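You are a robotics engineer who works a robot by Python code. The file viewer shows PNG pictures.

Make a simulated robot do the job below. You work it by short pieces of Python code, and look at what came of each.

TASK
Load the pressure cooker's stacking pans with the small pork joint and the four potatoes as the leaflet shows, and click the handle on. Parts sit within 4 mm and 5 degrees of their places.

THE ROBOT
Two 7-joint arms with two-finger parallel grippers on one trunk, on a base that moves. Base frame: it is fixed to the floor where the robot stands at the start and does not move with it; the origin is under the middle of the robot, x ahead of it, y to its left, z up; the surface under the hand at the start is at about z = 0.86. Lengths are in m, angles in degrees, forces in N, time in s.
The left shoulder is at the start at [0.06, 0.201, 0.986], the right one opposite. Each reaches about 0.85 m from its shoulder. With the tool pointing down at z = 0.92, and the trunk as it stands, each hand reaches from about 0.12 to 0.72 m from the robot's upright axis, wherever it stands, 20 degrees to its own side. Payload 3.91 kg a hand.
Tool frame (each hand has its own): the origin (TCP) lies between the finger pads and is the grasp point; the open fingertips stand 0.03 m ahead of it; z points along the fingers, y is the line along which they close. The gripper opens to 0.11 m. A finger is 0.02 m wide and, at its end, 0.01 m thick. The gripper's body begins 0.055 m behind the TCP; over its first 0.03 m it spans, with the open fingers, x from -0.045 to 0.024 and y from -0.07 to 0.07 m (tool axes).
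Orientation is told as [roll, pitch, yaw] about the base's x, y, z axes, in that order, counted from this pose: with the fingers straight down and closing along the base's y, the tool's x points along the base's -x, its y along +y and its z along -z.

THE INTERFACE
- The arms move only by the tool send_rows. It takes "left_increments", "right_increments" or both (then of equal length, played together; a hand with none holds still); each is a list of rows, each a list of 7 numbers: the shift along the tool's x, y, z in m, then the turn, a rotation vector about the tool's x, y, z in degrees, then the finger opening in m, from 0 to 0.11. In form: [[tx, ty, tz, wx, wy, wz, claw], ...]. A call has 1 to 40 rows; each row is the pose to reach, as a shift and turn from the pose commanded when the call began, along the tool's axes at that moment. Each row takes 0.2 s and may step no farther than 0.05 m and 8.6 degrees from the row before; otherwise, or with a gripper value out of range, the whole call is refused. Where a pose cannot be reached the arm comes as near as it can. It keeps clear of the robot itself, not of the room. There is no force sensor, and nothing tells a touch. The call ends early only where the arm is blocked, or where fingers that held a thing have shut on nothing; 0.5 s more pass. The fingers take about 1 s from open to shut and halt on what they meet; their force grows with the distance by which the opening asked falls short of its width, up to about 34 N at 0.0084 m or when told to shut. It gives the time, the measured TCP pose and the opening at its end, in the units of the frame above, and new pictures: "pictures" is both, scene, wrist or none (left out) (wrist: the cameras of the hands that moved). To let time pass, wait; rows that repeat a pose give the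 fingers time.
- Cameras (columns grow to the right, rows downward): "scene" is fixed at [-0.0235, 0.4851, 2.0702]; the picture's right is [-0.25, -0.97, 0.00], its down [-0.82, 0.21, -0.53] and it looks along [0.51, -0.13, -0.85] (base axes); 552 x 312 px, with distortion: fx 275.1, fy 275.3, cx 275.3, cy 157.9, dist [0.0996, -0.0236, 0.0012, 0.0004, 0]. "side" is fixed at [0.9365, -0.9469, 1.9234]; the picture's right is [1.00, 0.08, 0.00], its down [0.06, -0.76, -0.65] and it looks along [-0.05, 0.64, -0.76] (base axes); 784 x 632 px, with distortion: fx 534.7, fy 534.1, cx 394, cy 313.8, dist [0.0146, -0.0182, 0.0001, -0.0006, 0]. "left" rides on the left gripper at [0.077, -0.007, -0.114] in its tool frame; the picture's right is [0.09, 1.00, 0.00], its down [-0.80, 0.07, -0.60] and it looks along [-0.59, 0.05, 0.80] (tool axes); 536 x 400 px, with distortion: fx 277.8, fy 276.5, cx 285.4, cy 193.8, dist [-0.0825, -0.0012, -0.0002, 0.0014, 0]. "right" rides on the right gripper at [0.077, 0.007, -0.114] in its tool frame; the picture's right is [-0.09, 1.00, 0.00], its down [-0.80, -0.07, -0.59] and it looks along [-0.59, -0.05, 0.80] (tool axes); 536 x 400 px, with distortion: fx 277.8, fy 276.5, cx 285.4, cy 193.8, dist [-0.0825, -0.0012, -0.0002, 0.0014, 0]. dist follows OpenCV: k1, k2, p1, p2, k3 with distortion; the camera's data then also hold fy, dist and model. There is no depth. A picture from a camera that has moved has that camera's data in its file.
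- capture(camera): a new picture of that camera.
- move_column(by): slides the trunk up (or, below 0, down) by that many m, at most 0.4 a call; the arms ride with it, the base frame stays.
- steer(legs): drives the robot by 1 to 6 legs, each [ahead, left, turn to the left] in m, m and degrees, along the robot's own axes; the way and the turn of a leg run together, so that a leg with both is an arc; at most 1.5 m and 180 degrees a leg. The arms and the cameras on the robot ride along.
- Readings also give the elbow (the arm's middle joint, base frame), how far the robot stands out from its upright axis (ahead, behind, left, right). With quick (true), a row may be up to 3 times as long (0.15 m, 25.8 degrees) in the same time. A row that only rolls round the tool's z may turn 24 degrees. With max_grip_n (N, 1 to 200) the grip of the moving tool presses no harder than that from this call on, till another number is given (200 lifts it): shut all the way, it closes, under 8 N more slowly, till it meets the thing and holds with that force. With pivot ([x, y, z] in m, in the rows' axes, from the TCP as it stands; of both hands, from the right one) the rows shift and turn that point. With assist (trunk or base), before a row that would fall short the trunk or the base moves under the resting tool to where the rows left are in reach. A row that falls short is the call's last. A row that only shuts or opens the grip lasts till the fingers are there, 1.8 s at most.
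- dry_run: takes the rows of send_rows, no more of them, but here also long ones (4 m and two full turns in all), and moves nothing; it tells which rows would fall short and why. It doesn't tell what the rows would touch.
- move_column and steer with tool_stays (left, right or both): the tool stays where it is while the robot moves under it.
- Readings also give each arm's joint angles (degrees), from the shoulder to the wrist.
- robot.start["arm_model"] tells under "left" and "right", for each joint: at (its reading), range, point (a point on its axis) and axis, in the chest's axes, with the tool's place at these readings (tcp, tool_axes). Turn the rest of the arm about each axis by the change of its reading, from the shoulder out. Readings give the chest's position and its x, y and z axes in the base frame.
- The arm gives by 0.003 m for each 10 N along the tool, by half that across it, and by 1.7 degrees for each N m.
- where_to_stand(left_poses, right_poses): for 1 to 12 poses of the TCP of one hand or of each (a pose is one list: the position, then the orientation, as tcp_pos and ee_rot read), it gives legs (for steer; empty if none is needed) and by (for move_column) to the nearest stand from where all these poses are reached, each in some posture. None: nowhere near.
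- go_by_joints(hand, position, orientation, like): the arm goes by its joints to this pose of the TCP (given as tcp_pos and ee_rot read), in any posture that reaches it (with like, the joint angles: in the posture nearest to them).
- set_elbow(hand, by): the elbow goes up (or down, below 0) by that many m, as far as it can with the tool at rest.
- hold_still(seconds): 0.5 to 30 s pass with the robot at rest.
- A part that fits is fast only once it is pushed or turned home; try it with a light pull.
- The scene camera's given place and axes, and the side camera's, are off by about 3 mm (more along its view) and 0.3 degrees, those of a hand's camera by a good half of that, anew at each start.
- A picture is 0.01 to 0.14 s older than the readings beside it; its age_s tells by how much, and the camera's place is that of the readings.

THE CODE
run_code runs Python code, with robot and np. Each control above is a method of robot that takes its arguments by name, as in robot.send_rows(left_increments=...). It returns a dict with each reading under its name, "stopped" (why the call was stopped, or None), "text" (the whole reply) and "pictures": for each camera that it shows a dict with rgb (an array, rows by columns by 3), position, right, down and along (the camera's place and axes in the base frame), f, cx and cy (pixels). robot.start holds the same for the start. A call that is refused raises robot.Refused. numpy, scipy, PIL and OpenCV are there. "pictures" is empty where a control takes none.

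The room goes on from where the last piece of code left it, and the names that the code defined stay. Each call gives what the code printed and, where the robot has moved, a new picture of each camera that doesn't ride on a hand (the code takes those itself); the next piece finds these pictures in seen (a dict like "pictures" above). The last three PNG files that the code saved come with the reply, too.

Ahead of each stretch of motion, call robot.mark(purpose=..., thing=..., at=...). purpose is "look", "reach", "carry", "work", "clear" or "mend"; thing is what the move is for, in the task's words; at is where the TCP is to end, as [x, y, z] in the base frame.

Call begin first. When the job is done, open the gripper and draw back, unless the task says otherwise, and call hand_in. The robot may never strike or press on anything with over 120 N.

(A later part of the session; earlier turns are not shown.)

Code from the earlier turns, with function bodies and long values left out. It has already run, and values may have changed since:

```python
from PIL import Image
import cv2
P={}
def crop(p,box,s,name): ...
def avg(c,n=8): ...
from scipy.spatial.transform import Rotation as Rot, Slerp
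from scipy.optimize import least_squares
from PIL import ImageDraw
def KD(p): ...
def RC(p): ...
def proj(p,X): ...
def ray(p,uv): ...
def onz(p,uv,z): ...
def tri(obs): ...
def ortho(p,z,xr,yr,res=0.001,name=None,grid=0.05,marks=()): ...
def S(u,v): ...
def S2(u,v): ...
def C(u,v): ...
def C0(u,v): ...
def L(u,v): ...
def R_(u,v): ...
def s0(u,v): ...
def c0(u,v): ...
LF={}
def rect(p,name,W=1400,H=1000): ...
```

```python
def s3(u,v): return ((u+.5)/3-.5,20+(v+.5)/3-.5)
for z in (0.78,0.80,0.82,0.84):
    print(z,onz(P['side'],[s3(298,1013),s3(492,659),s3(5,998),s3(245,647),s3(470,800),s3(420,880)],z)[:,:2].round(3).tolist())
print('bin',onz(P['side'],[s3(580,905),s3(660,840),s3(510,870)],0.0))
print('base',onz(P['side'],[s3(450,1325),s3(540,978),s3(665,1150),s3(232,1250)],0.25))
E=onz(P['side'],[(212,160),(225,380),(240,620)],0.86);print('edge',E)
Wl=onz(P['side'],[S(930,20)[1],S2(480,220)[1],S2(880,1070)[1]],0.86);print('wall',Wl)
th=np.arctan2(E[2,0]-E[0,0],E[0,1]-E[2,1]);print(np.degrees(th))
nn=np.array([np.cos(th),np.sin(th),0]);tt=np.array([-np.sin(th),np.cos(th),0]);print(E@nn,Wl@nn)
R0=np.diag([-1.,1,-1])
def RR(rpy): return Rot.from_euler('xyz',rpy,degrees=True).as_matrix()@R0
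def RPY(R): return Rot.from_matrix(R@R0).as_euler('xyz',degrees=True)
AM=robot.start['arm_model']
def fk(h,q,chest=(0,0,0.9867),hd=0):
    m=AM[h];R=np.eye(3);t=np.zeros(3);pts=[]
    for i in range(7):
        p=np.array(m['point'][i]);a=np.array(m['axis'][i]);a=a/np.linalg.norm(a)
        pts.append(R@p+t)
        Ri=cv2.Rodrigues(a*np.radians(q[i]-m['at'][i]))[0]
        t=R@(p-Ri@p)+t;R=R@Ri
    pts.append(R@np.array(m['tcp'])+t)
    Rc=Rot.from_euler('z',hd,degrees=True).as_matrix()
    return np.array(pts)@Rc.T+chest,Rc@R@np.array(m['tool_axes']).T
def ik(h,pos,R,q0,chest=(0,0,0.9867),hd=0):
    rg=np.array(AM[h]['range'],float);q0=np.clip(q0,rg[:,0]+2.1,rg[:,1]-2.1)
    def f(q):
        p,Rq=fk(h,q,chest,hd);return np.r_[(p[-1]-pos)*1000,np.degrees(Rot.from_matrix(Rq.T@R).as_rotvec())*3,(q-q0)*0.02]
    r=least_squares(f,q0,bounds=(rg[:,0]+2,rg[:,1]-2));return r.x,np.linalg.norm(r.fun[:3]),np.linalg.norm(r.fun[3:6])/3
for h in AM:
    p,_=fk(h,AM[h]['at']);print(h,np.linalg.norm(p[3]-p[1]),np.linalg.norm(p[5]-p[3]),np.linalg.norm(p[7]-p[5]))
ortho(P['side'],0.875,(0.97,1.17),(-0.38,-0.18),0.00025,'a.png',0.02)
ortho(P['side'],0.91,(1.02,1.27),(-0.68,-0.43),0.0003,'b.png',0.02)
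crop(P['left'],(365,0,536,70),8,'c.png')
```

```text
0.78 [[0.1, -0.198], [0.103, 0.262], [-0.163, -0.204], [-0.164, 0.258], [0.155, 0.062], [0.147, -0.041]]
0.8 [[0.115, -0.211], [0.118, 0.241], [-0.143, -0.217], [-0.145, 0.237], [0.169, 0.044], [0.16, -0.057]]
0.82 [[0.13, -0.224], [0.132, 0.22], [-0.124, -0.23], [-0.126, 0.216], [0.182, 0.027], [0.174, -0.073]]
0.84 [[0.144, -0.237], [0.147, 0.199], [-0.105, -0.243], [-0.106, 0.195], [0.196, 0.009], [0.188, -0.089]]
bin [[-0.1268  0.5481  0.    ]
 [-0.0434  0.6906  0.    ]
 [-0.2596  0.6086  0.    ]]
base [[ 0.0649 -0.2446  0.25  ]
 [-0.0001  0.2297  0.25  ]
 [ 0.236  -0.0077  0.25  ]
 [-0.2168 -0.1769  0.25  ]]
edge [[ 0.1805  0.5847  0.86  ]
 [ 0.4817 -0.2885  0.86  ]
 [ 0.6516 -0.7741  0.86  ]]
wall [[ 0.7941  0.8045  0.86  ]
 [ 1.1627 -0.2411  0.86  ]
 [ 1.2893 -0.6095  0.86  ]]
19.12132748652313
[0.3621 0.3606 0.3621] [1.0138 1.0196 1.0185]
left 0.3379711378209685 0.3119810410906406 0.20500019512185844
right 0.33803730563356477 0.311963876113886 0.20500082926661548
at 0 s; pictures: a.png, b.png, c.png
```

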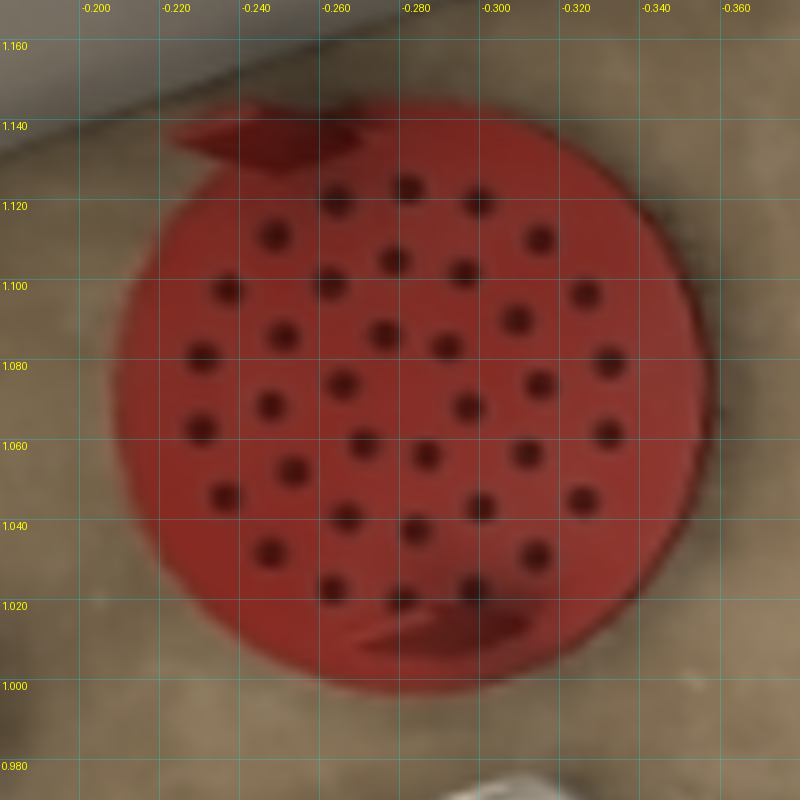

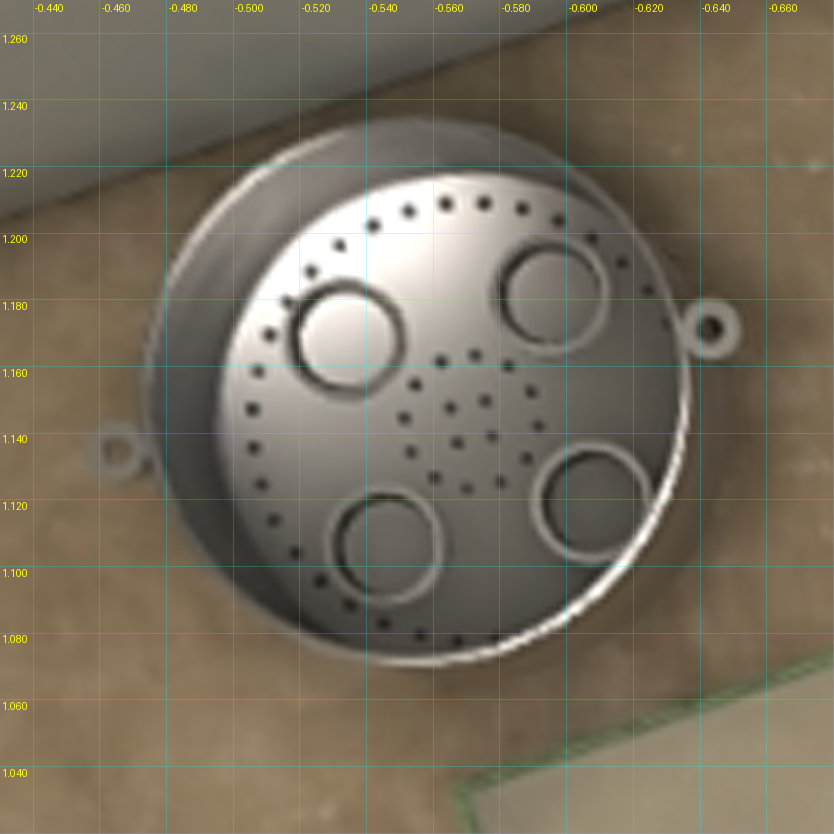

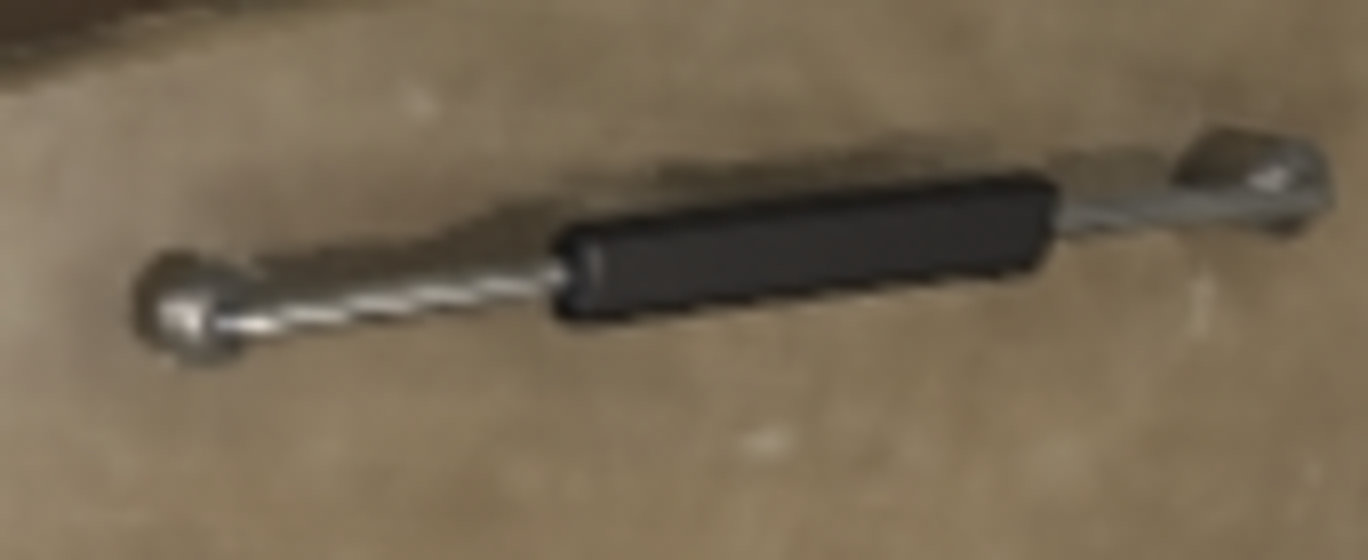

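```python
def c45(u,v): return (270+(u+.5)/4.5-.5,110+(v+.5)/4.5-.5)
def sd(X): X=np.asarray(X);return np.stack([X@tt,X@nn,X[...,2]],-1)
def W(s,d,z): return s*tt+d*nn+np.array([0,0,z])
X=onz(P['scene'],[c45(318,522),c45(335,533),c45(783,197),c45(800,209)],0);print(X,sd(X))
X,e=tri([(P['scene'],c45(340,461)),R_(496,169)]);print(sd(X),e)
X,e=tri([(P['scene'],c45(838,128)),R_(97,375)]);print(sd(X),e)
for k in LF: print(k,sd(LF[k]))
for k,v in dict(rack=[.708,.099,.87],pan=[.5125,.0267,.92],triv=[1.0705,-.282,.875],st=[1.153,-.554,.91],pork=[.945,.11,.88],lid=[.425,.293,.87],hand=[.246,.53,.87],p1=[.8832,.1684,.88],p2=[.9512,.1912,.88],p3=[.9278,.023,.88],p4=[.9855,.0448,.88]).items(): print(k,sd(v))
print(robot.where_to_stand(right_poses=[[1.01,-0.30,0.915,0,0,109],[1.075,-0.57,0.91,0,0,102]])['text'])
print(robot.where_to_stand(right_poses=[[1.01,-0.30,0.915,0,0,109],[0.65,0.08,0.93,0,0,109]],left_poses=[[.9855,.0448,.9,0,0,19]])['text'])
crop(P['scene'],(320,100,500,250),6,'a.png')
crop(P['right'],(0,0,300,230),4,'b.png')
```

```text
[[ 0.5204 -0.1686  0.    ]
 [ 0.4961 -0.189   0.    ]
 [ 0.9104 -1.2711  0.    ]
 [ 0.8783 -1.2856  0.    ]] [[-0.3298  0.4365  0.    ]
 [-0.341   0.4068  0.    ]
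 [-1.4992  0.4438  0.    ]
 [-1.5024  0.4087  0.    ]]
[-0.3488  0.4686  0.1961] [array([-0.5, -0.7]), array([-0.6, -1.4])]
[-1.5282  0.4662  0.1813] [array([-0.3, -0.3]), array([-0.4, -0.6])]
TL [0.6738 0.897  1.1216]
TR [0.2575 0.9041 1.1296]
BR [0.2536 0.7551 0.872 ]
BL [0.6706 0.7455 0.8619]
pTL [-0.2803  0.5851  1.1281]
pTR [-0.6961  0.5814  1.1263]
pBR [-0.6932  0.4281  0.8616]
rack [-0.1384  0.7014  0.87  ]
pan [-0.1427  0.493   0.92  ]
triv [-0.6171  0.9191  0.875 ]
st [-0.9011  0.9079  0.91  ]
pork [-0.2056  0.9289  0.88  ]
lid [0.1376 0.4975 0.87  ]
hand [0.4202 0.406  0.87  ]
p1 [-0.1302  0.8896  0.88  ]
p2 [-0.1309  0.9614  0.88  ]
p3 [-0.2822  0.8841  0.88  ]
p4 [-0.2805  0.9458  0.88  ]
legs: [[0.45, -0.525, 0.0], [0.0, 0.0, 60.0]]
by: -0.1
legs: None
by: None
at 0 s; pictures: scene, side, a.png, b.png
```

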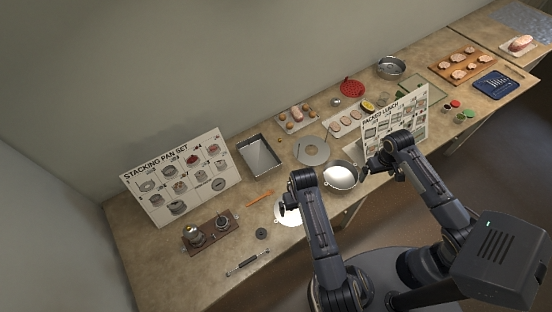

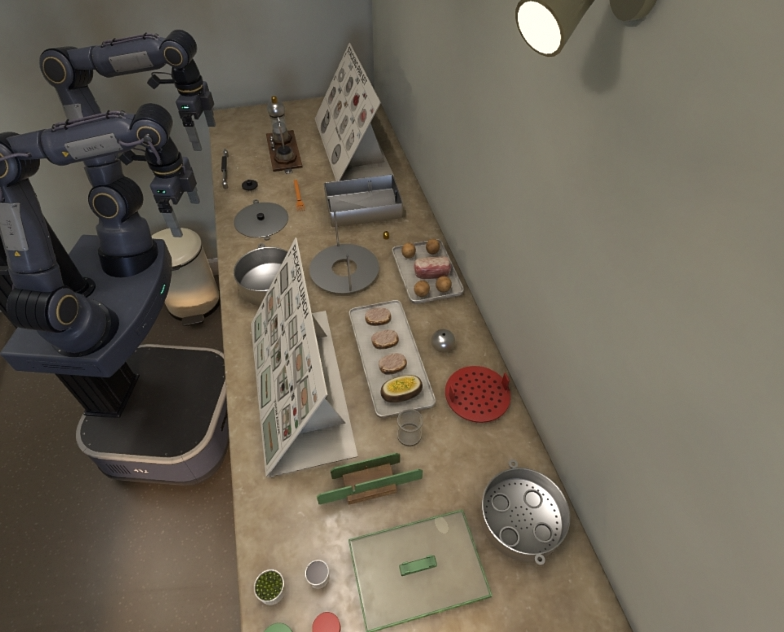

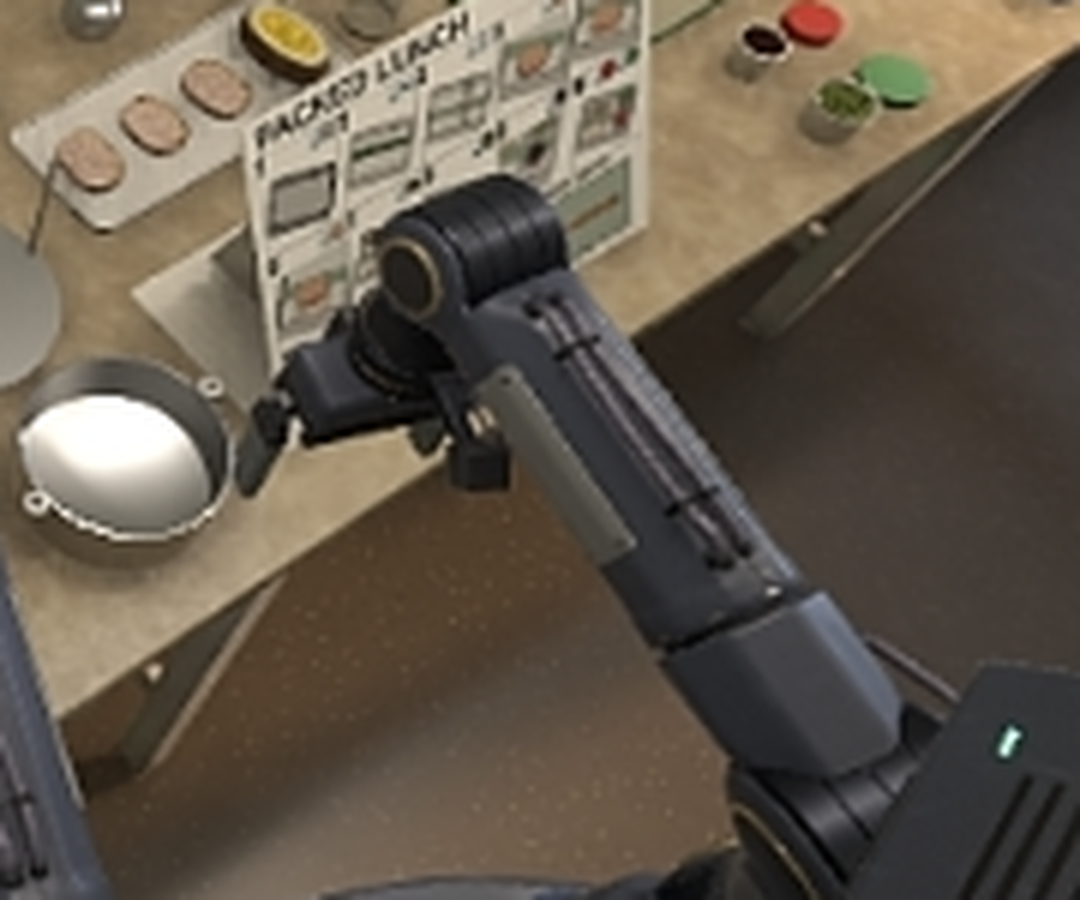

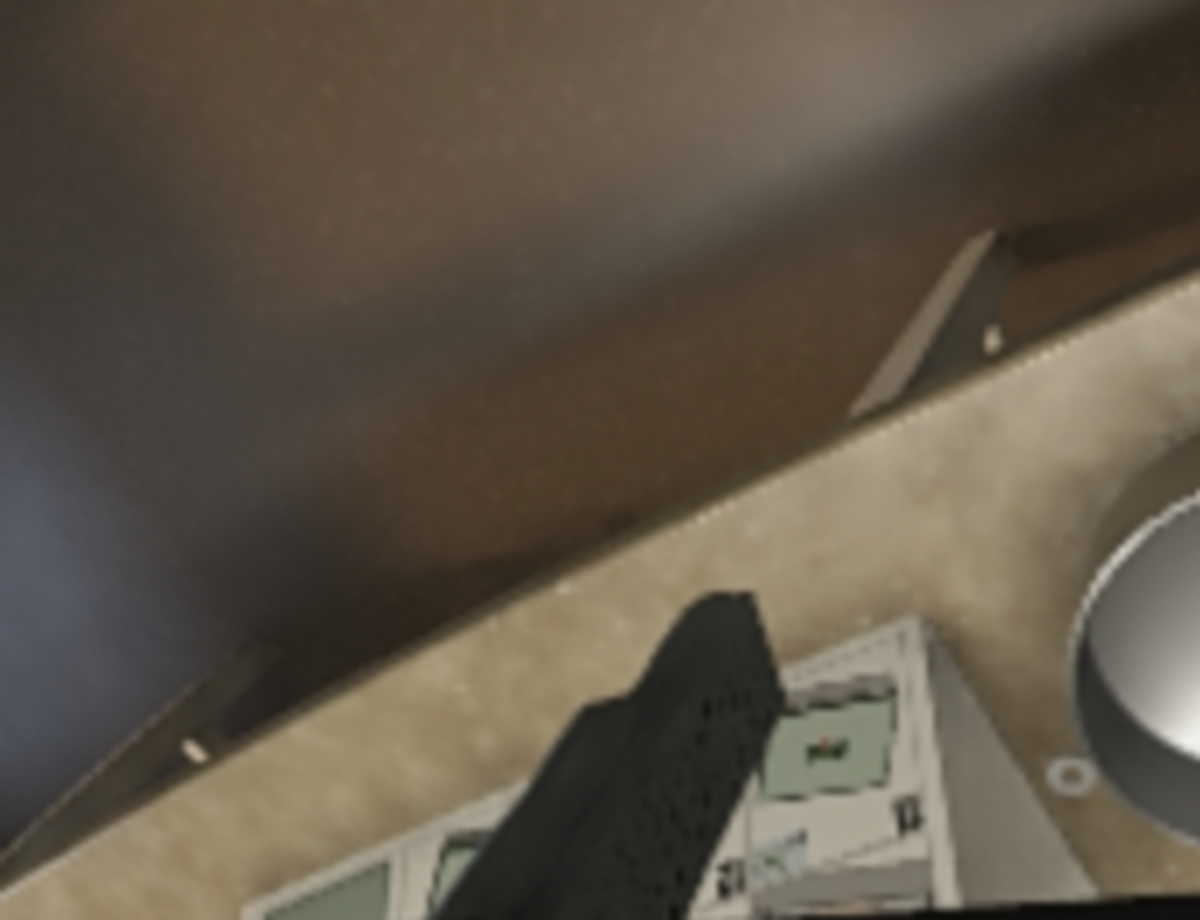

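```python
TH=np.degrees(th)
LOG=[];ST=robot.start
cmd={h:[np.array(ST[h+'_tcp_pos'],float),RR([0,0,0]),0.11] for h in ('left','right')}
def show(r):
    global ST; ST=r
    print('stopped',r['stopped'],'t',r['clock'],'chest',r['chest position'],'base',r['robot x, y, heading'])
    for h in ('left','right'):
        print(' ',h,'sd',sd(r[h+'_tcp_pos']),r[h+'_ee_rot'],'open',r[h+'_opening'],'err mm',((np.array(r[h+'_tcp_pos'])-cmd[h][0])*1000).round(1),'q',r[h+'_joint angles'],'elb',sd(r[h+'_elbow']).round(3))
def resync(r):
    for h in cmd: cmd[h][0]=np.array(r[h+'_tcp_pos'],float);cmd[h][1]=RR(r[h+'_ee_rot'])
def O(yaw,tilt=0,roll=0): return RR([roll,-tilt,yaw+TH])
def plan(h,wps,v=0.04,w=7.,blend=0.04,nmin=3):
    pts=[tuple(cmd[h])]
    for wp in wps:
        p,R,o=(list(wp)+[None,None])[:3]
        pts.append((np.array(p,float),pts[-1][1] if R is None else R,pts[-1][2] if o is None else o))
    Ls=[max(np.linalg.norm(b[0]-a[0])/v,np.degrees(Rot.from_matrix(a[1].T@b[1]).magnitude())/w,1e-3) for a,b in zip(pts,pts[1:])]
    T=np.r_[0,np.cumsum(Ls)];sl=Slerp(T,Rot.from_matrix([p[1] for p in pts]))
    Pp=np.array([p[0] for p in pts]);Op=[p[2] for p in pts]
    n=max(nmin,int(np.ceil(T[-1]+2)))
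    vel=np.minimum(np.minimum(np.arange(n)+.7,np.arange(n)[::-1]+.5),2.5);u=np.cumsum(vel)/vel.sum()*T[-1]
    out=[]
    for x in u:
        x=min(x,T[-1]);b=min(blend/v,x,T[-1]-x);xs=np.clip(np.linspace(x-b,x+b,9),0,T[-1])
        out.append((np.array([np.interp(xs,T,Pp[:,k]).mean() for k in range(3)]),sl(xs).mean().as_matrix(),float(np.interp(x,T,Op))))
    return out
def rows_of(h,tr):
    p0,Rr,_=cmd[h]
    return [[*map(float,Rr.T@(p-p0)),*map(float,Rot.from_matrix(Rr.T@R).as_rotvec(degrees=True)),o] for p,R,o in tr]
def dry(h,wps,**k):
    r=robot.dry_run(**{h+'_increments':rows_of(h,plan(h,wps,**k))});print(r['text']);return r
def go(h,wps,extra={},**k):
    tr=plan(h,wps,**k)
    r=robot.send_rows(**{h+'_increments':rows_of(h,tr)},**extra)
    cmd[h]=list(tr[-1]);show(r)
    LOG.append((h,tr[-1],r[h+'_tcp_pos'],r[h+'_ee_rot']))
    if r['stopped']: print(r['text'])
    return r
def grip(h,o,**k):
    r=robot.send_rows(**{h+'_increments':[[0,0,0,0,0,0,o]]},**k);cmd[h][2]=o;show(r);return r
PIC={'start_'+k:v for k,v in P.items()}
def snap(c,name,n=5):
    p=avg(c,n);PIC[name]=p
    if c in cmd: p['cmd']=[np.array(x) for x in cmd[c]];p['read']=(np.array(ST[c+'_tcp_pos']),RR(ST[c+'_ee_rot']))
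    p['cam']=c
    return p
def full(p,name,s=2): crop(p,(0,0,p['rgb'].shape[1],p['rgb'].shape[0]),s,name)
robot.mark(purpose='reach',thing='lower stacking pan',at=W(-0.074,0.533,0.925).tolist())
r=robot.move_column(by=0.15);resync(r);show(r)
r=robot.steer(legs=[[0.138,-0.003,41]]);resync(r);show(r)
print(sd(r['chest position']),r['chest axes'],r['stands out'])
full(snap('left','L1'),'a.png');full(snap('right','R1'),'b.png')
```

```text
stopped None t 2.4 chest [0.0012, 0.0014, 1.1364] base [-0.0028, -0.0024, 0.2]
  left sd [0.1921 0.4025 1.3038] [-0.1, 0.2, 0.0] open 0.11 err mm [0. 0. 0.] q [1.7, -8.4, 5.7, 88.3, -19.5, 100.9, 0.4] elb [0.293 0.115 1.453]
  right sd [-0.1375  0.3503  1.2971] [0.0, -0.1, 0.0] open 0.1102 err mm [0. 0. 0.] q [93.4, -42.5, 98.7, 74.5, 22.3, 99.9, 10.8] elb [-0.092  0.046  1.448]
stopped None t 5.0 chest [0.1282, 0.0458, 1.1361] base [0.1297, 0.0484, 41.1]
  left sd [0.4097 0.3137 1.3037] [-0.2, 0.2, 41.1] open 0.11 err mm [0. 0. 0.] q [1.7, -8.4, 5.8, 88.3, -19.5, 100.9, 0.4] elb [0.299 0.029 1.453]
  right sd [0.1278 0.491  1.2962] [-0.1, 0.0, 41.1] open 0.1102 err mm [0. 0. 0.] q [93.5, -42.4, 98.7, 74.4, 22.3, 100.0, 10.7] elb [-0.039  0.232  1.449]
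[0.0013 0.1361 1.1361] [[0.7537, 0.6573, -0.001], [-0.6573, 0.7537, -0.001], [0.0001, 0.0014, 1.0]] [0.422, 0.287, 0.384, 0.287]
at 5 s; pictures: scene, side, a.png, b.png
```

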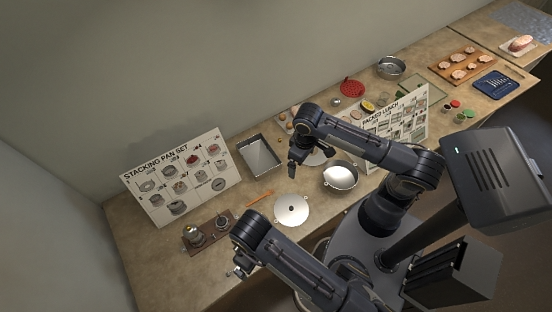

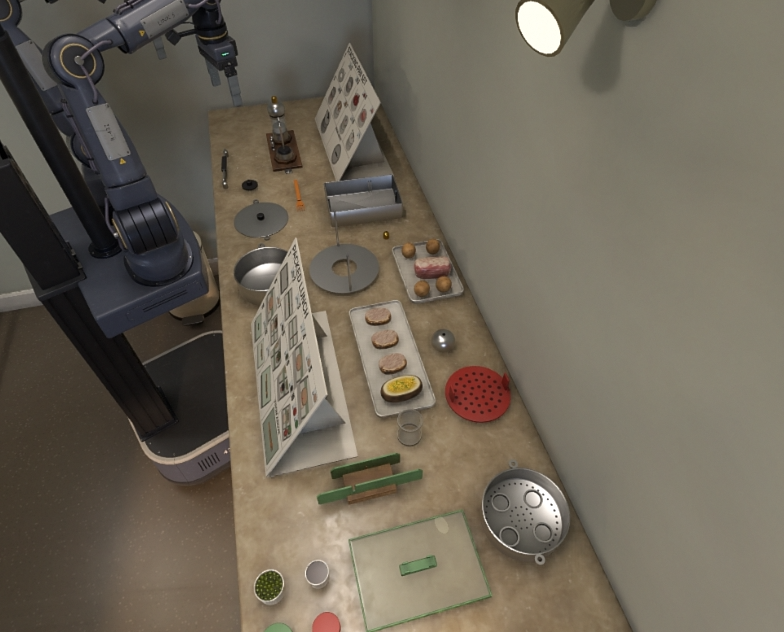

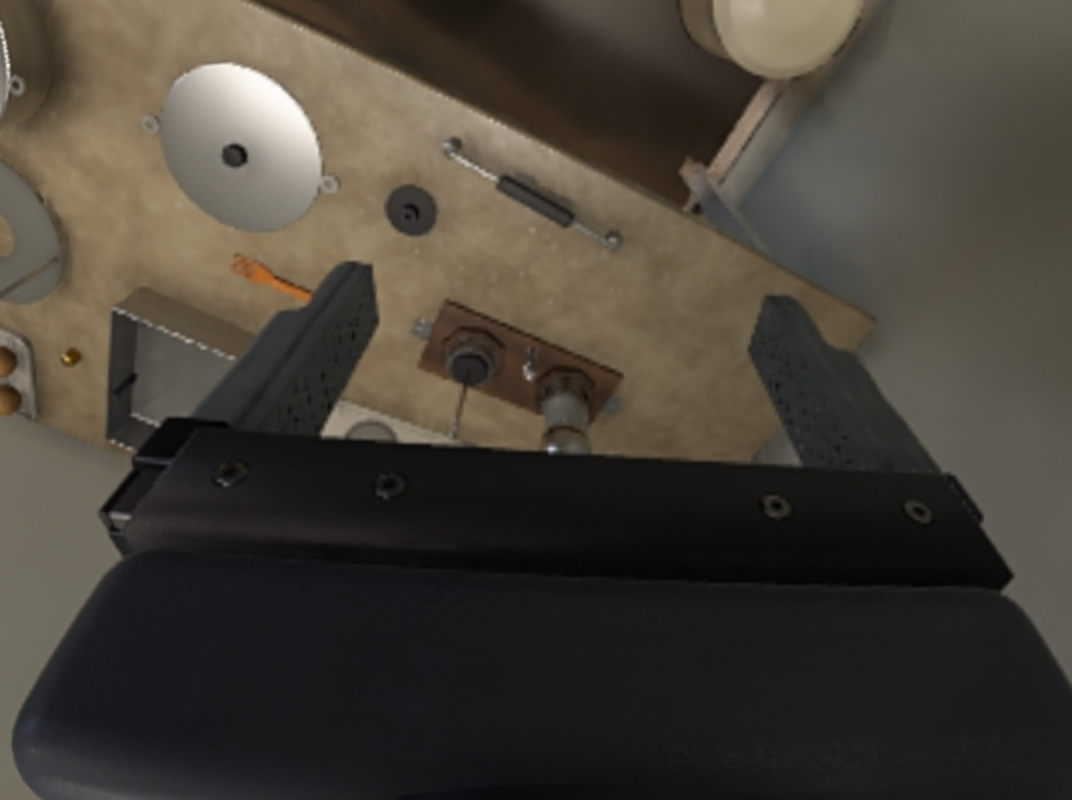

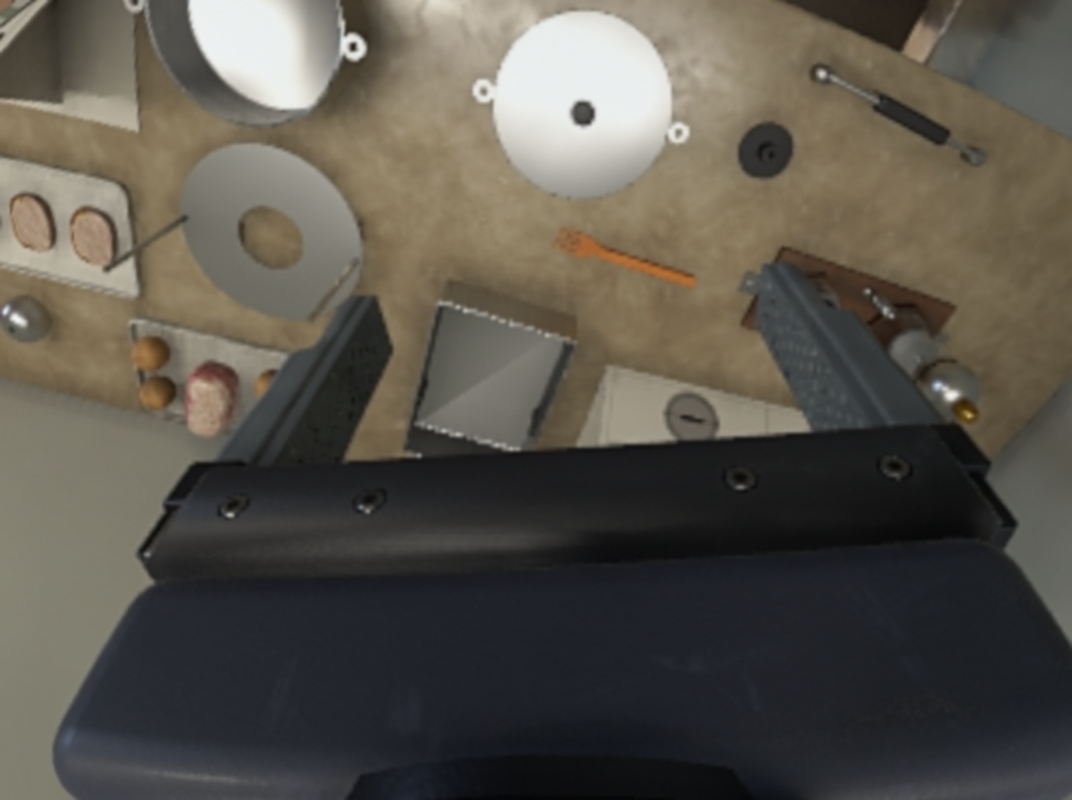

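```python
snap('scene','C1');snap('side','S1')
wp=[(W(0.39,0.69,1.20),O(0,33))]
r=dry('left',wp)
robot.mark(purpose='look',thing='leaflet',at=wp[-1][0].tolist())
go('left',wp)
p=snap('left','L2',10);full(p,'a.png');rect(p,'b.png',1500,1100)
```

```text
every row is in reach
stopped None t 7.8 chest [0.129, 0.0469, 1.136] base [0.1296, 0.0484, 41.1]
  left sd [0.3889 0.6903 1.2002] [0.2, -32.8, 19.0] open 0.11 err mm [ 0.6 -0.9  0.2] q [-3.8, 35.5, 11.3, 65.1, -23.0, 52.5, -6.4] elb [0.357 0.266 1.4  ]
  right sd [0.1273 0.4909 1.2964] [-0.1, 0.0, 41.1] open 0.1102 err mm [ 0.1 -0.5  0.2] q [93.1, -42.3, 98.6, 74.6, 22.2, 99.9, 10.8] elb [-0.044  0.228  1.45 ]
at 8 s; pictures: scene, side, a.png, b.png
```

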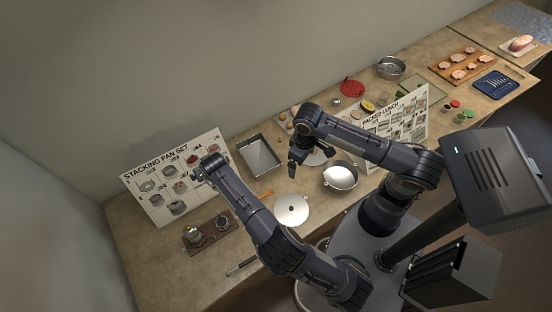

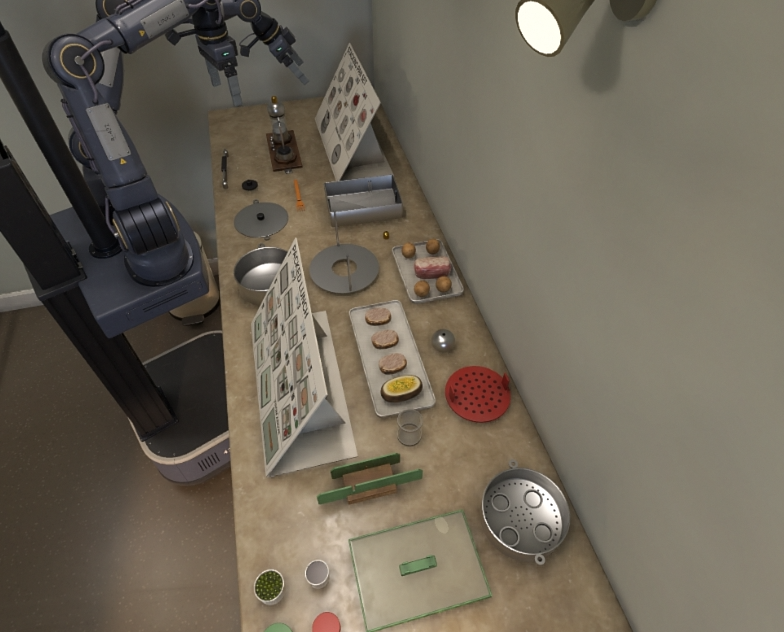

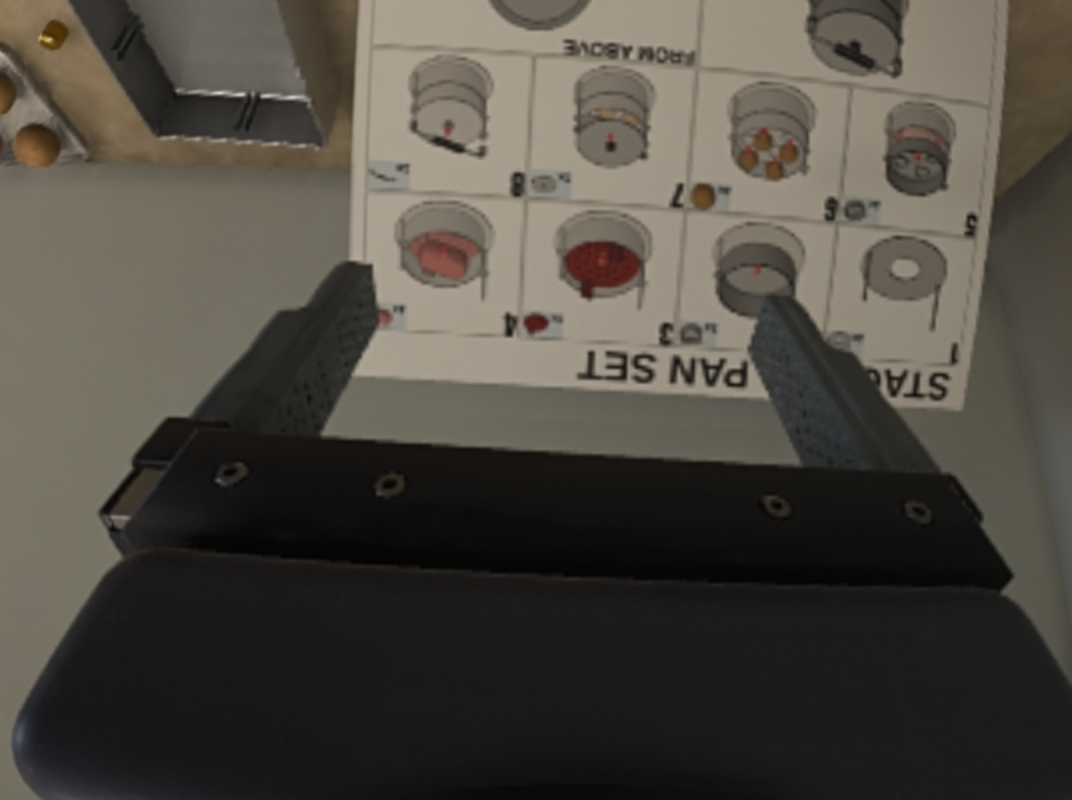

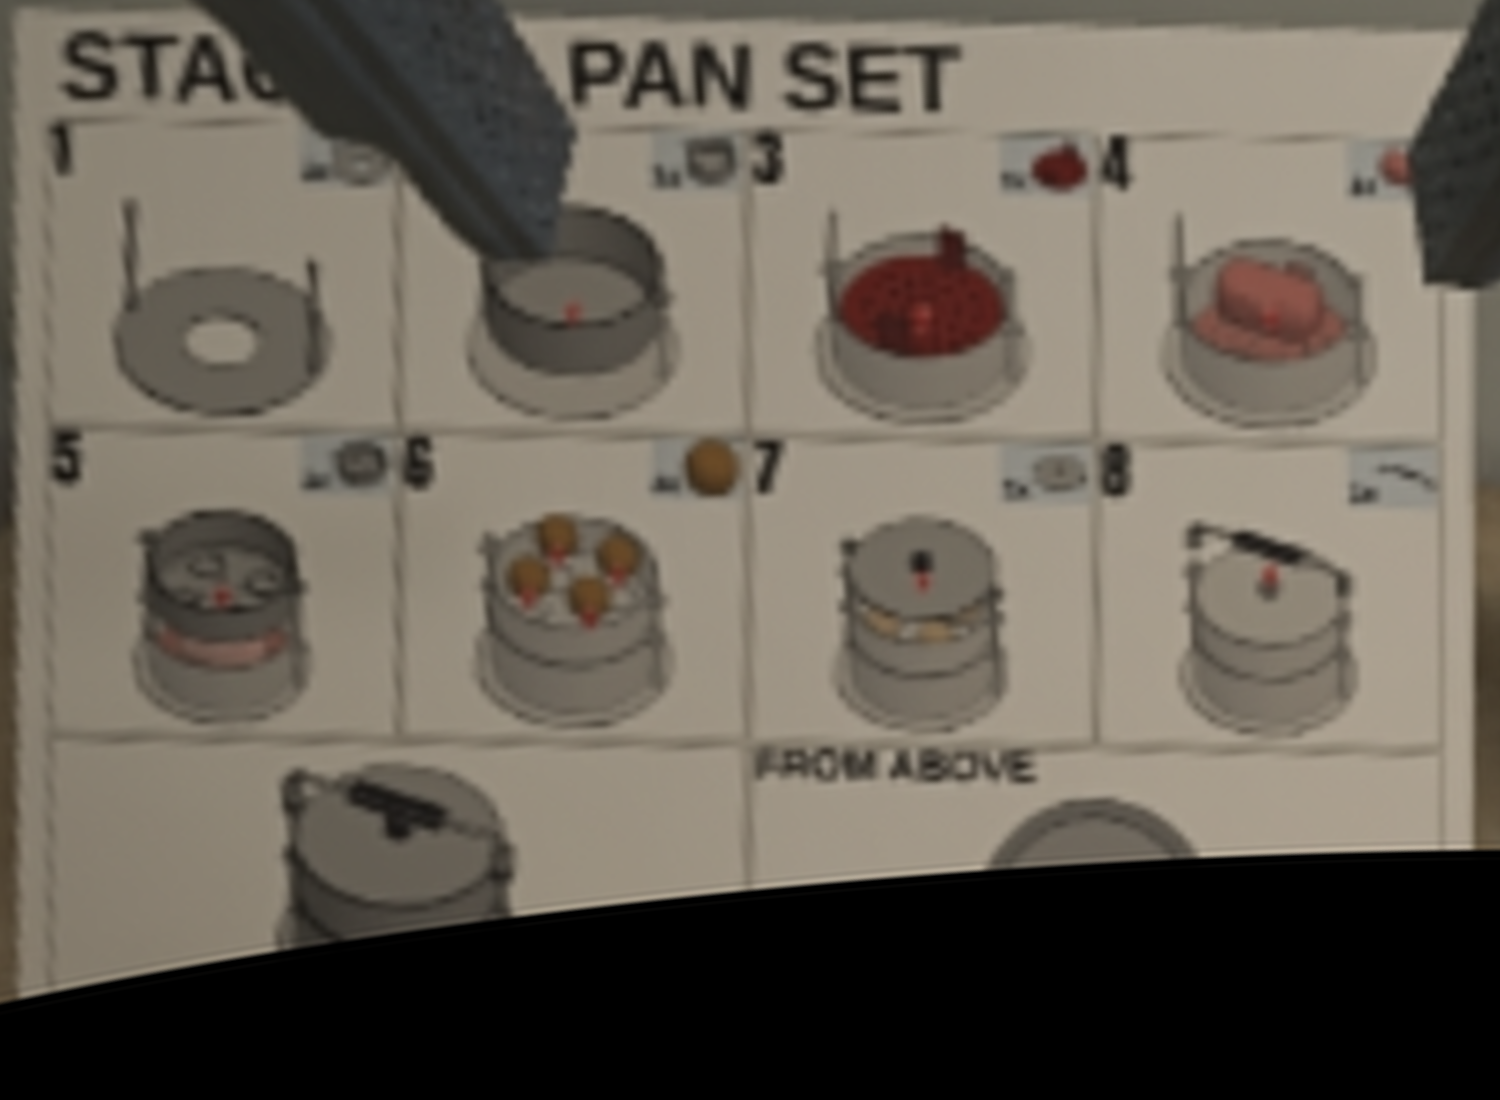

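```python
def U(a): return np.array([np.cos(np.radians(a+TH)),np.sin(np.radians(a+TH)),0])  # a=0: toward wall, 90: left
pc=np.array([.5125,.0267,.923]);pyaw=20.7-TH
g=pc+0.080*U(pyaw+60)
wp=[(g+[0,0,0.16],O(pyaw-25),0.06),(g+[0,0,0.075],O(pyaw-30),0.04)]
r=dry('right',wp)
r=dry('right',wp+[(g,),(g+[0,0,0.09],),(g+[0,0,0.09]+0.21*nn,),(g+0.21*nn,)])
robot.mark(purpose='reach',thing='lower stacking pan',at=g.tolist())
go('right',wp)
p=snap('right','R2');full(p,'a.png',2.5)
for k in ['L1','L2','R1','R2']:
    q=PIC[k];print(k,q['read'][1].T@(q['position']-q['read'][0]),q['cmd'][1].T@(q['position']-q['cmd'][0]),Rot.from_matrix(RC(q)@q['read'][1]).as_rotvec(degrees=True))
```

```text
every row is in reach
right hand would fall short: row 18, 19, 20, 21, 22, 23, 24 (row 18: joint 1 at its end (1 is at the shoulder); short by 0.017 m and 0.0 degrees; another posture of the arm reaches the last pose; with assist the robot looks for a place from which the rows are in reach)
stopped None t 11.2 chest [0.1294, 0.0468, 1.136] base [0.1296, 0.0484, 41.1]
  left sd [0.3887 0.6921 1.2008] [0.2, -32.8, 19.0] open 0.11 err mm [ 2.4 -0.5  0.8] q [-3.8, 35.6, 11.3, 65.0, -23.0, 52.5, -6.4] elb [0.357 0.269 1.399]
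  right sd [-0.074   0.5305  0.9998] [0.1, 0.0, -9.4] open 0.0389 err mm [ 0.1 -1.7  1.8] q [118.0, -44.0, 101.9, 128.1, 36.0, 42.2, 12.9] elb [-0.023  0.326  1.437]
L1 [ 0.0769 -0.0061 -0.1138] [ 0.0769 -0.0061 -0.1138] [ 29.638   26.9512 -81.9046]
L2 [ 0.0772 -0.0067 -0.1155] [ 0.0765 -0.0079 -0.1157] [ 29.5209  26.9015 -81.9499]
R1 [ 0.0764  0.0061 -0.1144] [ 0.0764  0.0061 -0.1144] [ 27.5837  30.0448 -91.6325]
R2 [ 0.0768  0.0083 -0.1132] [ 0.0765  0.0065 -0.115 ] [ 27.4345  30.1204 -91.5028]
at 11 s; pictures: scene, side, a.png
```

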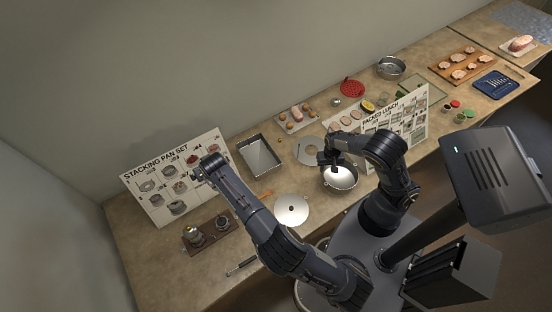

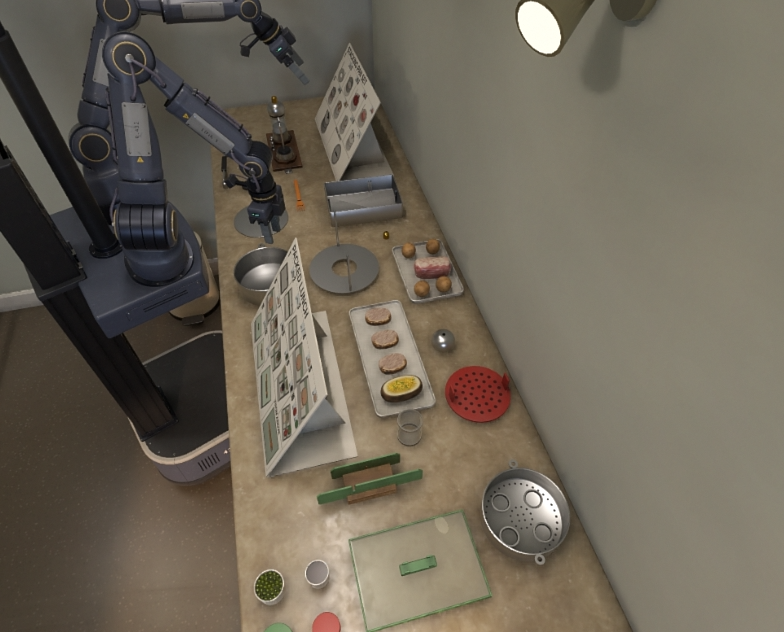

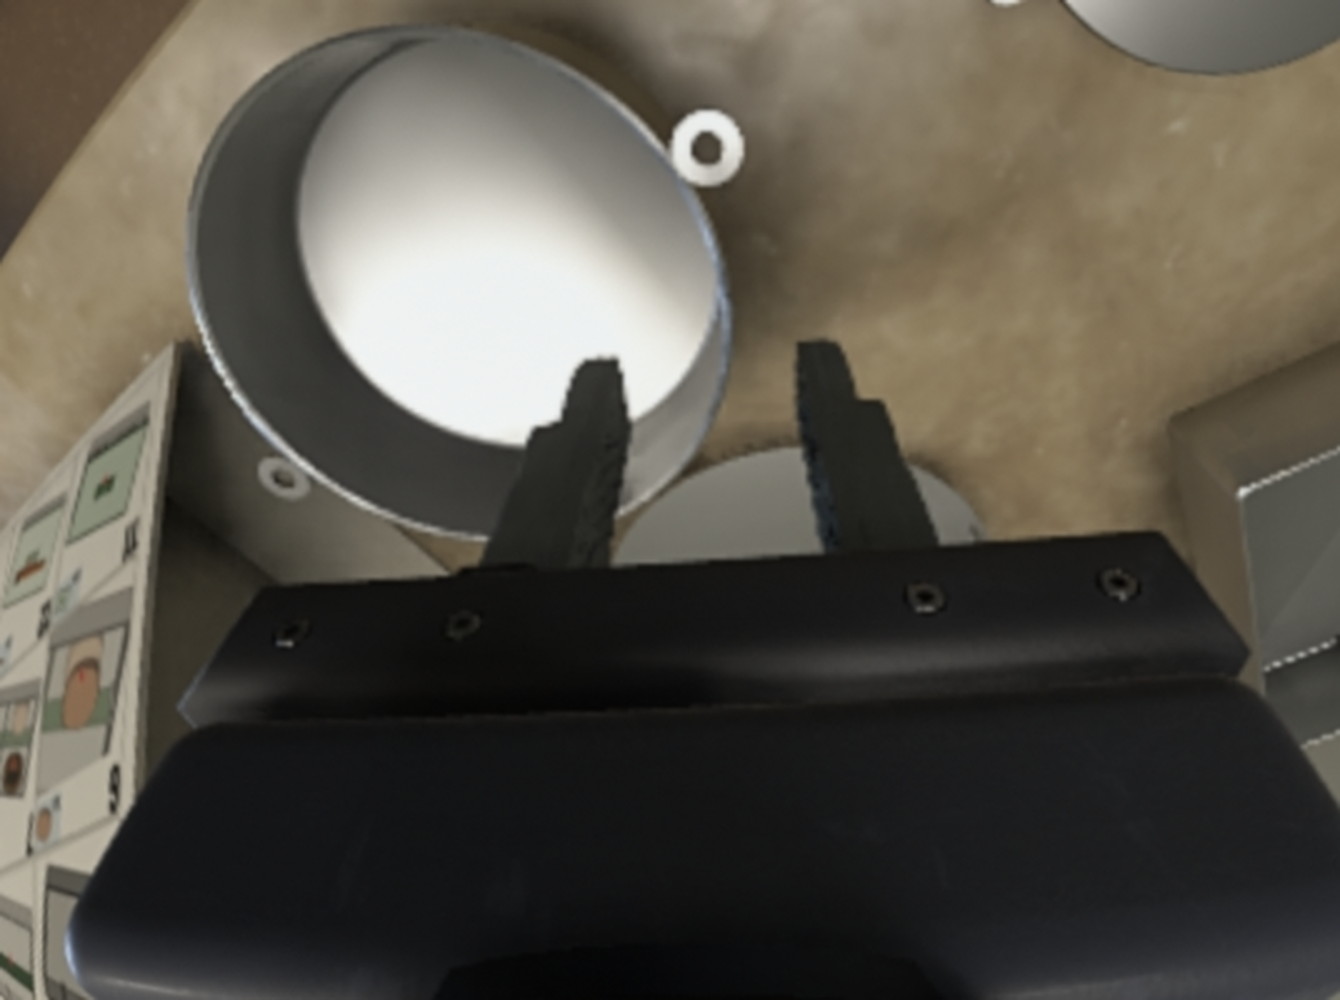

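```python
print(dry('right',[(g,),(g+[0,0,0.09],),(g+[0,0,0.09]+0.21*nn,),(g+0.21*nn,)],v=0.015).keys())
def CH(): return np.array(ST['chest position']),ST['robot x, y, heading'][2]
q=np.array(ST['right_joint angles'])
Rg=cmd['right'][1]
for tgt in [g,g+[0,0,0.09]+0.21*nn,g+0.21*nn]:
    s=ik('right',tgt,Rg,q,*CH());print(s,sd(fk('right',s[0],*CH())[0][3]))
def jpath(h,q0,q1):
    for a in np.linspace(0,1,9):
        pts,R=fk(h,q0+a*(q1-q0),*CH());print('   ',round(a,2),'tcp',sd(pts[-1]).round(3),'wrist',sd(pts[5]).round(3),'elb',sd(pts[3]).round(3),RPY(R).round(0))
for seed in ([-62,44,-78,128,36,42,13],[-20,20,-40,128,10,42,13],[20,20,0,128,0,42,0],[50,30,30,128,-30,42,0]):
    s=ik('right',cmd['right'][0],Rg,np.array(seed,float),*CH());print(s);jpath('right',q,s[0])
```

```text
right hand would fall short: row 20, 21, 22, 23, 24, 25, 26, 27, 28, 29, 30, 31, 32, 33, 34 (row 20: joint 1 at its end (1 is at the shoulder); short by 0.015 m and 0.0 degrees; another posture of the arm reaches the last pose; with assist the robot looks for a place from which the rows are in reach)
dict_keys(['stopped', 'text', 'right hand would fall short', 'pictures'])
(array([127.    , -65.6202, 106.1207, 129.4615,  70.1882,  44.1499, -14.2766]), np.float64(0.023905499881329256), np.float64(0.008033437336461878)) [0.0752 0.3713 1.3518]
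(array([127.    , -70.7912,  90.0198, 102.7748,  57.4019,  53.7253,   4.1606]), np.float64(53.625850780689035), np.float64(17.18729279111813)) [0.0946 0.3708 1.3283]
(array([127.    , -82.    ,  96.126 , 107.7926,  71.3198,  45.0623,   0.1035]), np.float64(73.93116680844913), np.float64(20.805032285293322)) [0.1294 0.3669 1.2723]
(array([-61.7781,  44.4156, -77.5152, 127.9515,  36.1645,  42.0475,  13.1549]), np.float64(9.234392131742397e-05), np.float64(2.2696851472095418e-05))
    0.0 tcp [-0.074  0.531  1.   ] wrist [-0.075  0.531  1.205] elb [-0.02   0.329  1.436] [ 0.  0. -9.]
    0.12 tcp [-0.06   0.555  1.086] wrist [-0.103  0.507  1.28 ] elb [-0.088  0.256  1.465] [ 18.  -6. -11.]
    0.25 tcp [-0.057  0.559  1.135] wrist [-0.147  0.496  1.308] elb [-0.173  0.232  1.472] [ 32.  -2. -13.]
    0.38 tcp [-0.054  0.558  1.137] wrist [-0.179  0.507  1.291] elb [-0.242  0.256  1.465] [ 40.   8. -12.]
    0.5 tcp [-0.04   0.55   1.101] wrist [-0.18   0.53   1.249] elb [-0.272  0.313  1.453] [ 40.  19. -10.]
    0.62 tcp [-0.025  0.531  1.047] wrist [-0.158  0.546  1.202] elb [-0.25   0.374  1.445] [32. 26. -9.]
    0.75 tcp [-0.027  0.509  0.996] wrist [-0.127  0.55   1.17 ] elb [-0.185  0.409  1.443] [ 19.  26. -11.]
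    0.88 tcp [-0.049  0.506  0.973] wrist [-0.1    0.545  1.168] elb [-0.097  0.396  1.442] [  7.  17. -11.]
    1.0 tcp [-0.072  0.531  0.998] wrist [-0.072  0.531  1.203] elb [-0.017  0.329  1.435] [ 0. -0. -9.]
(array([-49.562 ,  27.4038, -56.4771, 127.9531,   4.3724,  34.9303,  43.377 ]), np.float64(0.006921219722969186), np.float64(0.004131572903168899))
    0.0 tcp [-0.074  0.531  1.   ] wrist [-0.075  0.531  1.205] elb [-0.02   0.329  1.436] [ 0.  0. -9.]
    0.12 tcp [-0.066  0.553  1.077] wrist [-0.093  0.507  1.275] elb [-0.075  0.258  1.462] [ 13.  -8. -11.]
    0.25 tcp [-0.066  0.558  1.127] wrist [-0.126  0.49   1.312] elb [-0.148  0.223  1.471] [ 25.  -7. -14.]
    0.38 tcp [-0.068  0.558  1.141] wrist [-0.157  0.492  1.313] elb [-0.217  0.228  1.468] [ 32.  -2. -15.]
    0.5 tcp [-0.063  0.556  1.121] wrist [-0.169  0.509  1.29 ] elb [-0.262  0.264  1.46 ] [ 34.   6. -14.]
    0.62 tcp [-0.051  0.547  1.081] wrist [-0.157  0.528  1.256] elb [-0.271  0.315  1.453] [ 29.  13. -13.]
    0.75 tcp [-0.045  0.533  1.036] wrist [-0.13   0.539  1.222] elb [-0.243  0.36   1.452] [ 20.  15. -12.]
    0.88 tcp [-0.053  0.523  1.003] wrist [-0.1    0.539  1.202] elb [-0.186  0.378  1.455] [  9.  11. -11.]
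    1.0 tcp [-0.072  0.531  0.998] wrist [-0.072  0.531  1.203] elb [-0.118  0.358  1.459] [ 0.  0. -9.]
(array([-13.4763,  17.5058, -12.9428, 127.9502, -26.6554,  38.5087,  73.0109]), np.float64(0.008798498507110297), np.float64(0.009958709316382762))
    0.0 tcp [-0.074  0.531  1.   ] wrist [-0.075  0.531  1.205] elb [-0.02   0.329  1.436] [ 0.  0. -9.]
    0.12 tcp [-0.071  0.545  1.06 ] wrist [-0.084  0.512  1.262] elb [-0.065  0.271  1.459] [  8.  -6. -11.]
    0.25 tcp [-0.074  0.549  1.102] wrist [-0.104  0.496  1.298] elb [-0.123  0.237  1.47 ] [ 15.  -8. -13.]
    0.38 tcp [-0.079  0.549  1.121] wrist [-0.127  0.49   1.312] elb [-0.183  0.228  1.471] [ 21.  -7. -15.]
    0.5 tcp [-0.082  0.549  1.117] wrist [-0.142  0.497  1.306] elb [-0.233  0.245  1.466] [ 23.  -2. -16.]
    0.62 tcp [-0.079  0.547  1.096] wrist [-0.143  0.51   1.287] elb [-0.264  0.28   1.459] [ 21.   2. -15.]
    0.75 tcp [-0.073  0.542  1.063] wrist [-0.129  0.524  1.259] elb [-0.271  0.324  1.452] [ 16.   4. -14.]
    0.88 tcp [-0.069  0.535  1.027] wrist [-0.103  0.532  1.23 ] elb [-0.251  0.365  1.448] [  9.   4. -12.]
    1.0 tcp [-0.072  0.531  0.998] wrist [-0.072  0.531  1.203] elb [-0.209  0.393  1.447] [ 0.  0. -9.]
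(array([ 18.706 ,  18.4571,  23.6235, 127.9469, -40.9217,  44.4888,  86.4269]), np.float64(0.012076457983821882), np.float64(0.009279173067050077))
    0.0 tcp [-0.074  0.531  1.   ] wrist [-0.075  0.531  1.205] elb [-0.02   0.329  1.436] [ 0.  0. -9.]
    0.12 tcp [-0.073  0.537  1.046] wrist [-0.081  0.517  1.25 ] elb [-0.063  0.285  1.458] [  5.  -4. -10.]
    0.25 tcp [-0.076  0.538  1.079] wrist [-0.094  0.505  1.281] elb [-0.116  0.258  1.471] [  9.  -6. -12.]
    0.38 tcp [-0.082  0.538  1.096] wrist [-0.11   0.499  1.296] elb [-0.17   0.25   1.474] [ 12.  -5. -13.]
    0.5 tcp [-0.087  0.537  1.098] wrist [-0.123  0.501  1.296] elb [-0.219  0.26   1.47 ] [ 14.  -3. -14.]
    0.62 tcp [-0.089  0.538  1.085] wrist [-0.127  0.51   1.284] elb [-0.256  0.288  1.461] [ 13.  -1. -15.]
    0.75 tcp [-0.085  0.537  1.061] wrist [-0.119  0.521  1.263] elb [-0.277  0.327  1.449] [ 10.   1. -14.]
    0.88 tcp [-0.079  0.535  1.031] wrist [-0.1    0.529  1.235] elb [-0.278  0.372  1.437] [  6.   2. -12.]
    1.0 tcp [-0.072  0.531  0.998] wrist [-0.072  0.531  1.203] elb [-0.258  0.415  1.426] [ 0.  0. -9.]
at 11 s; pictures: scene, side
```

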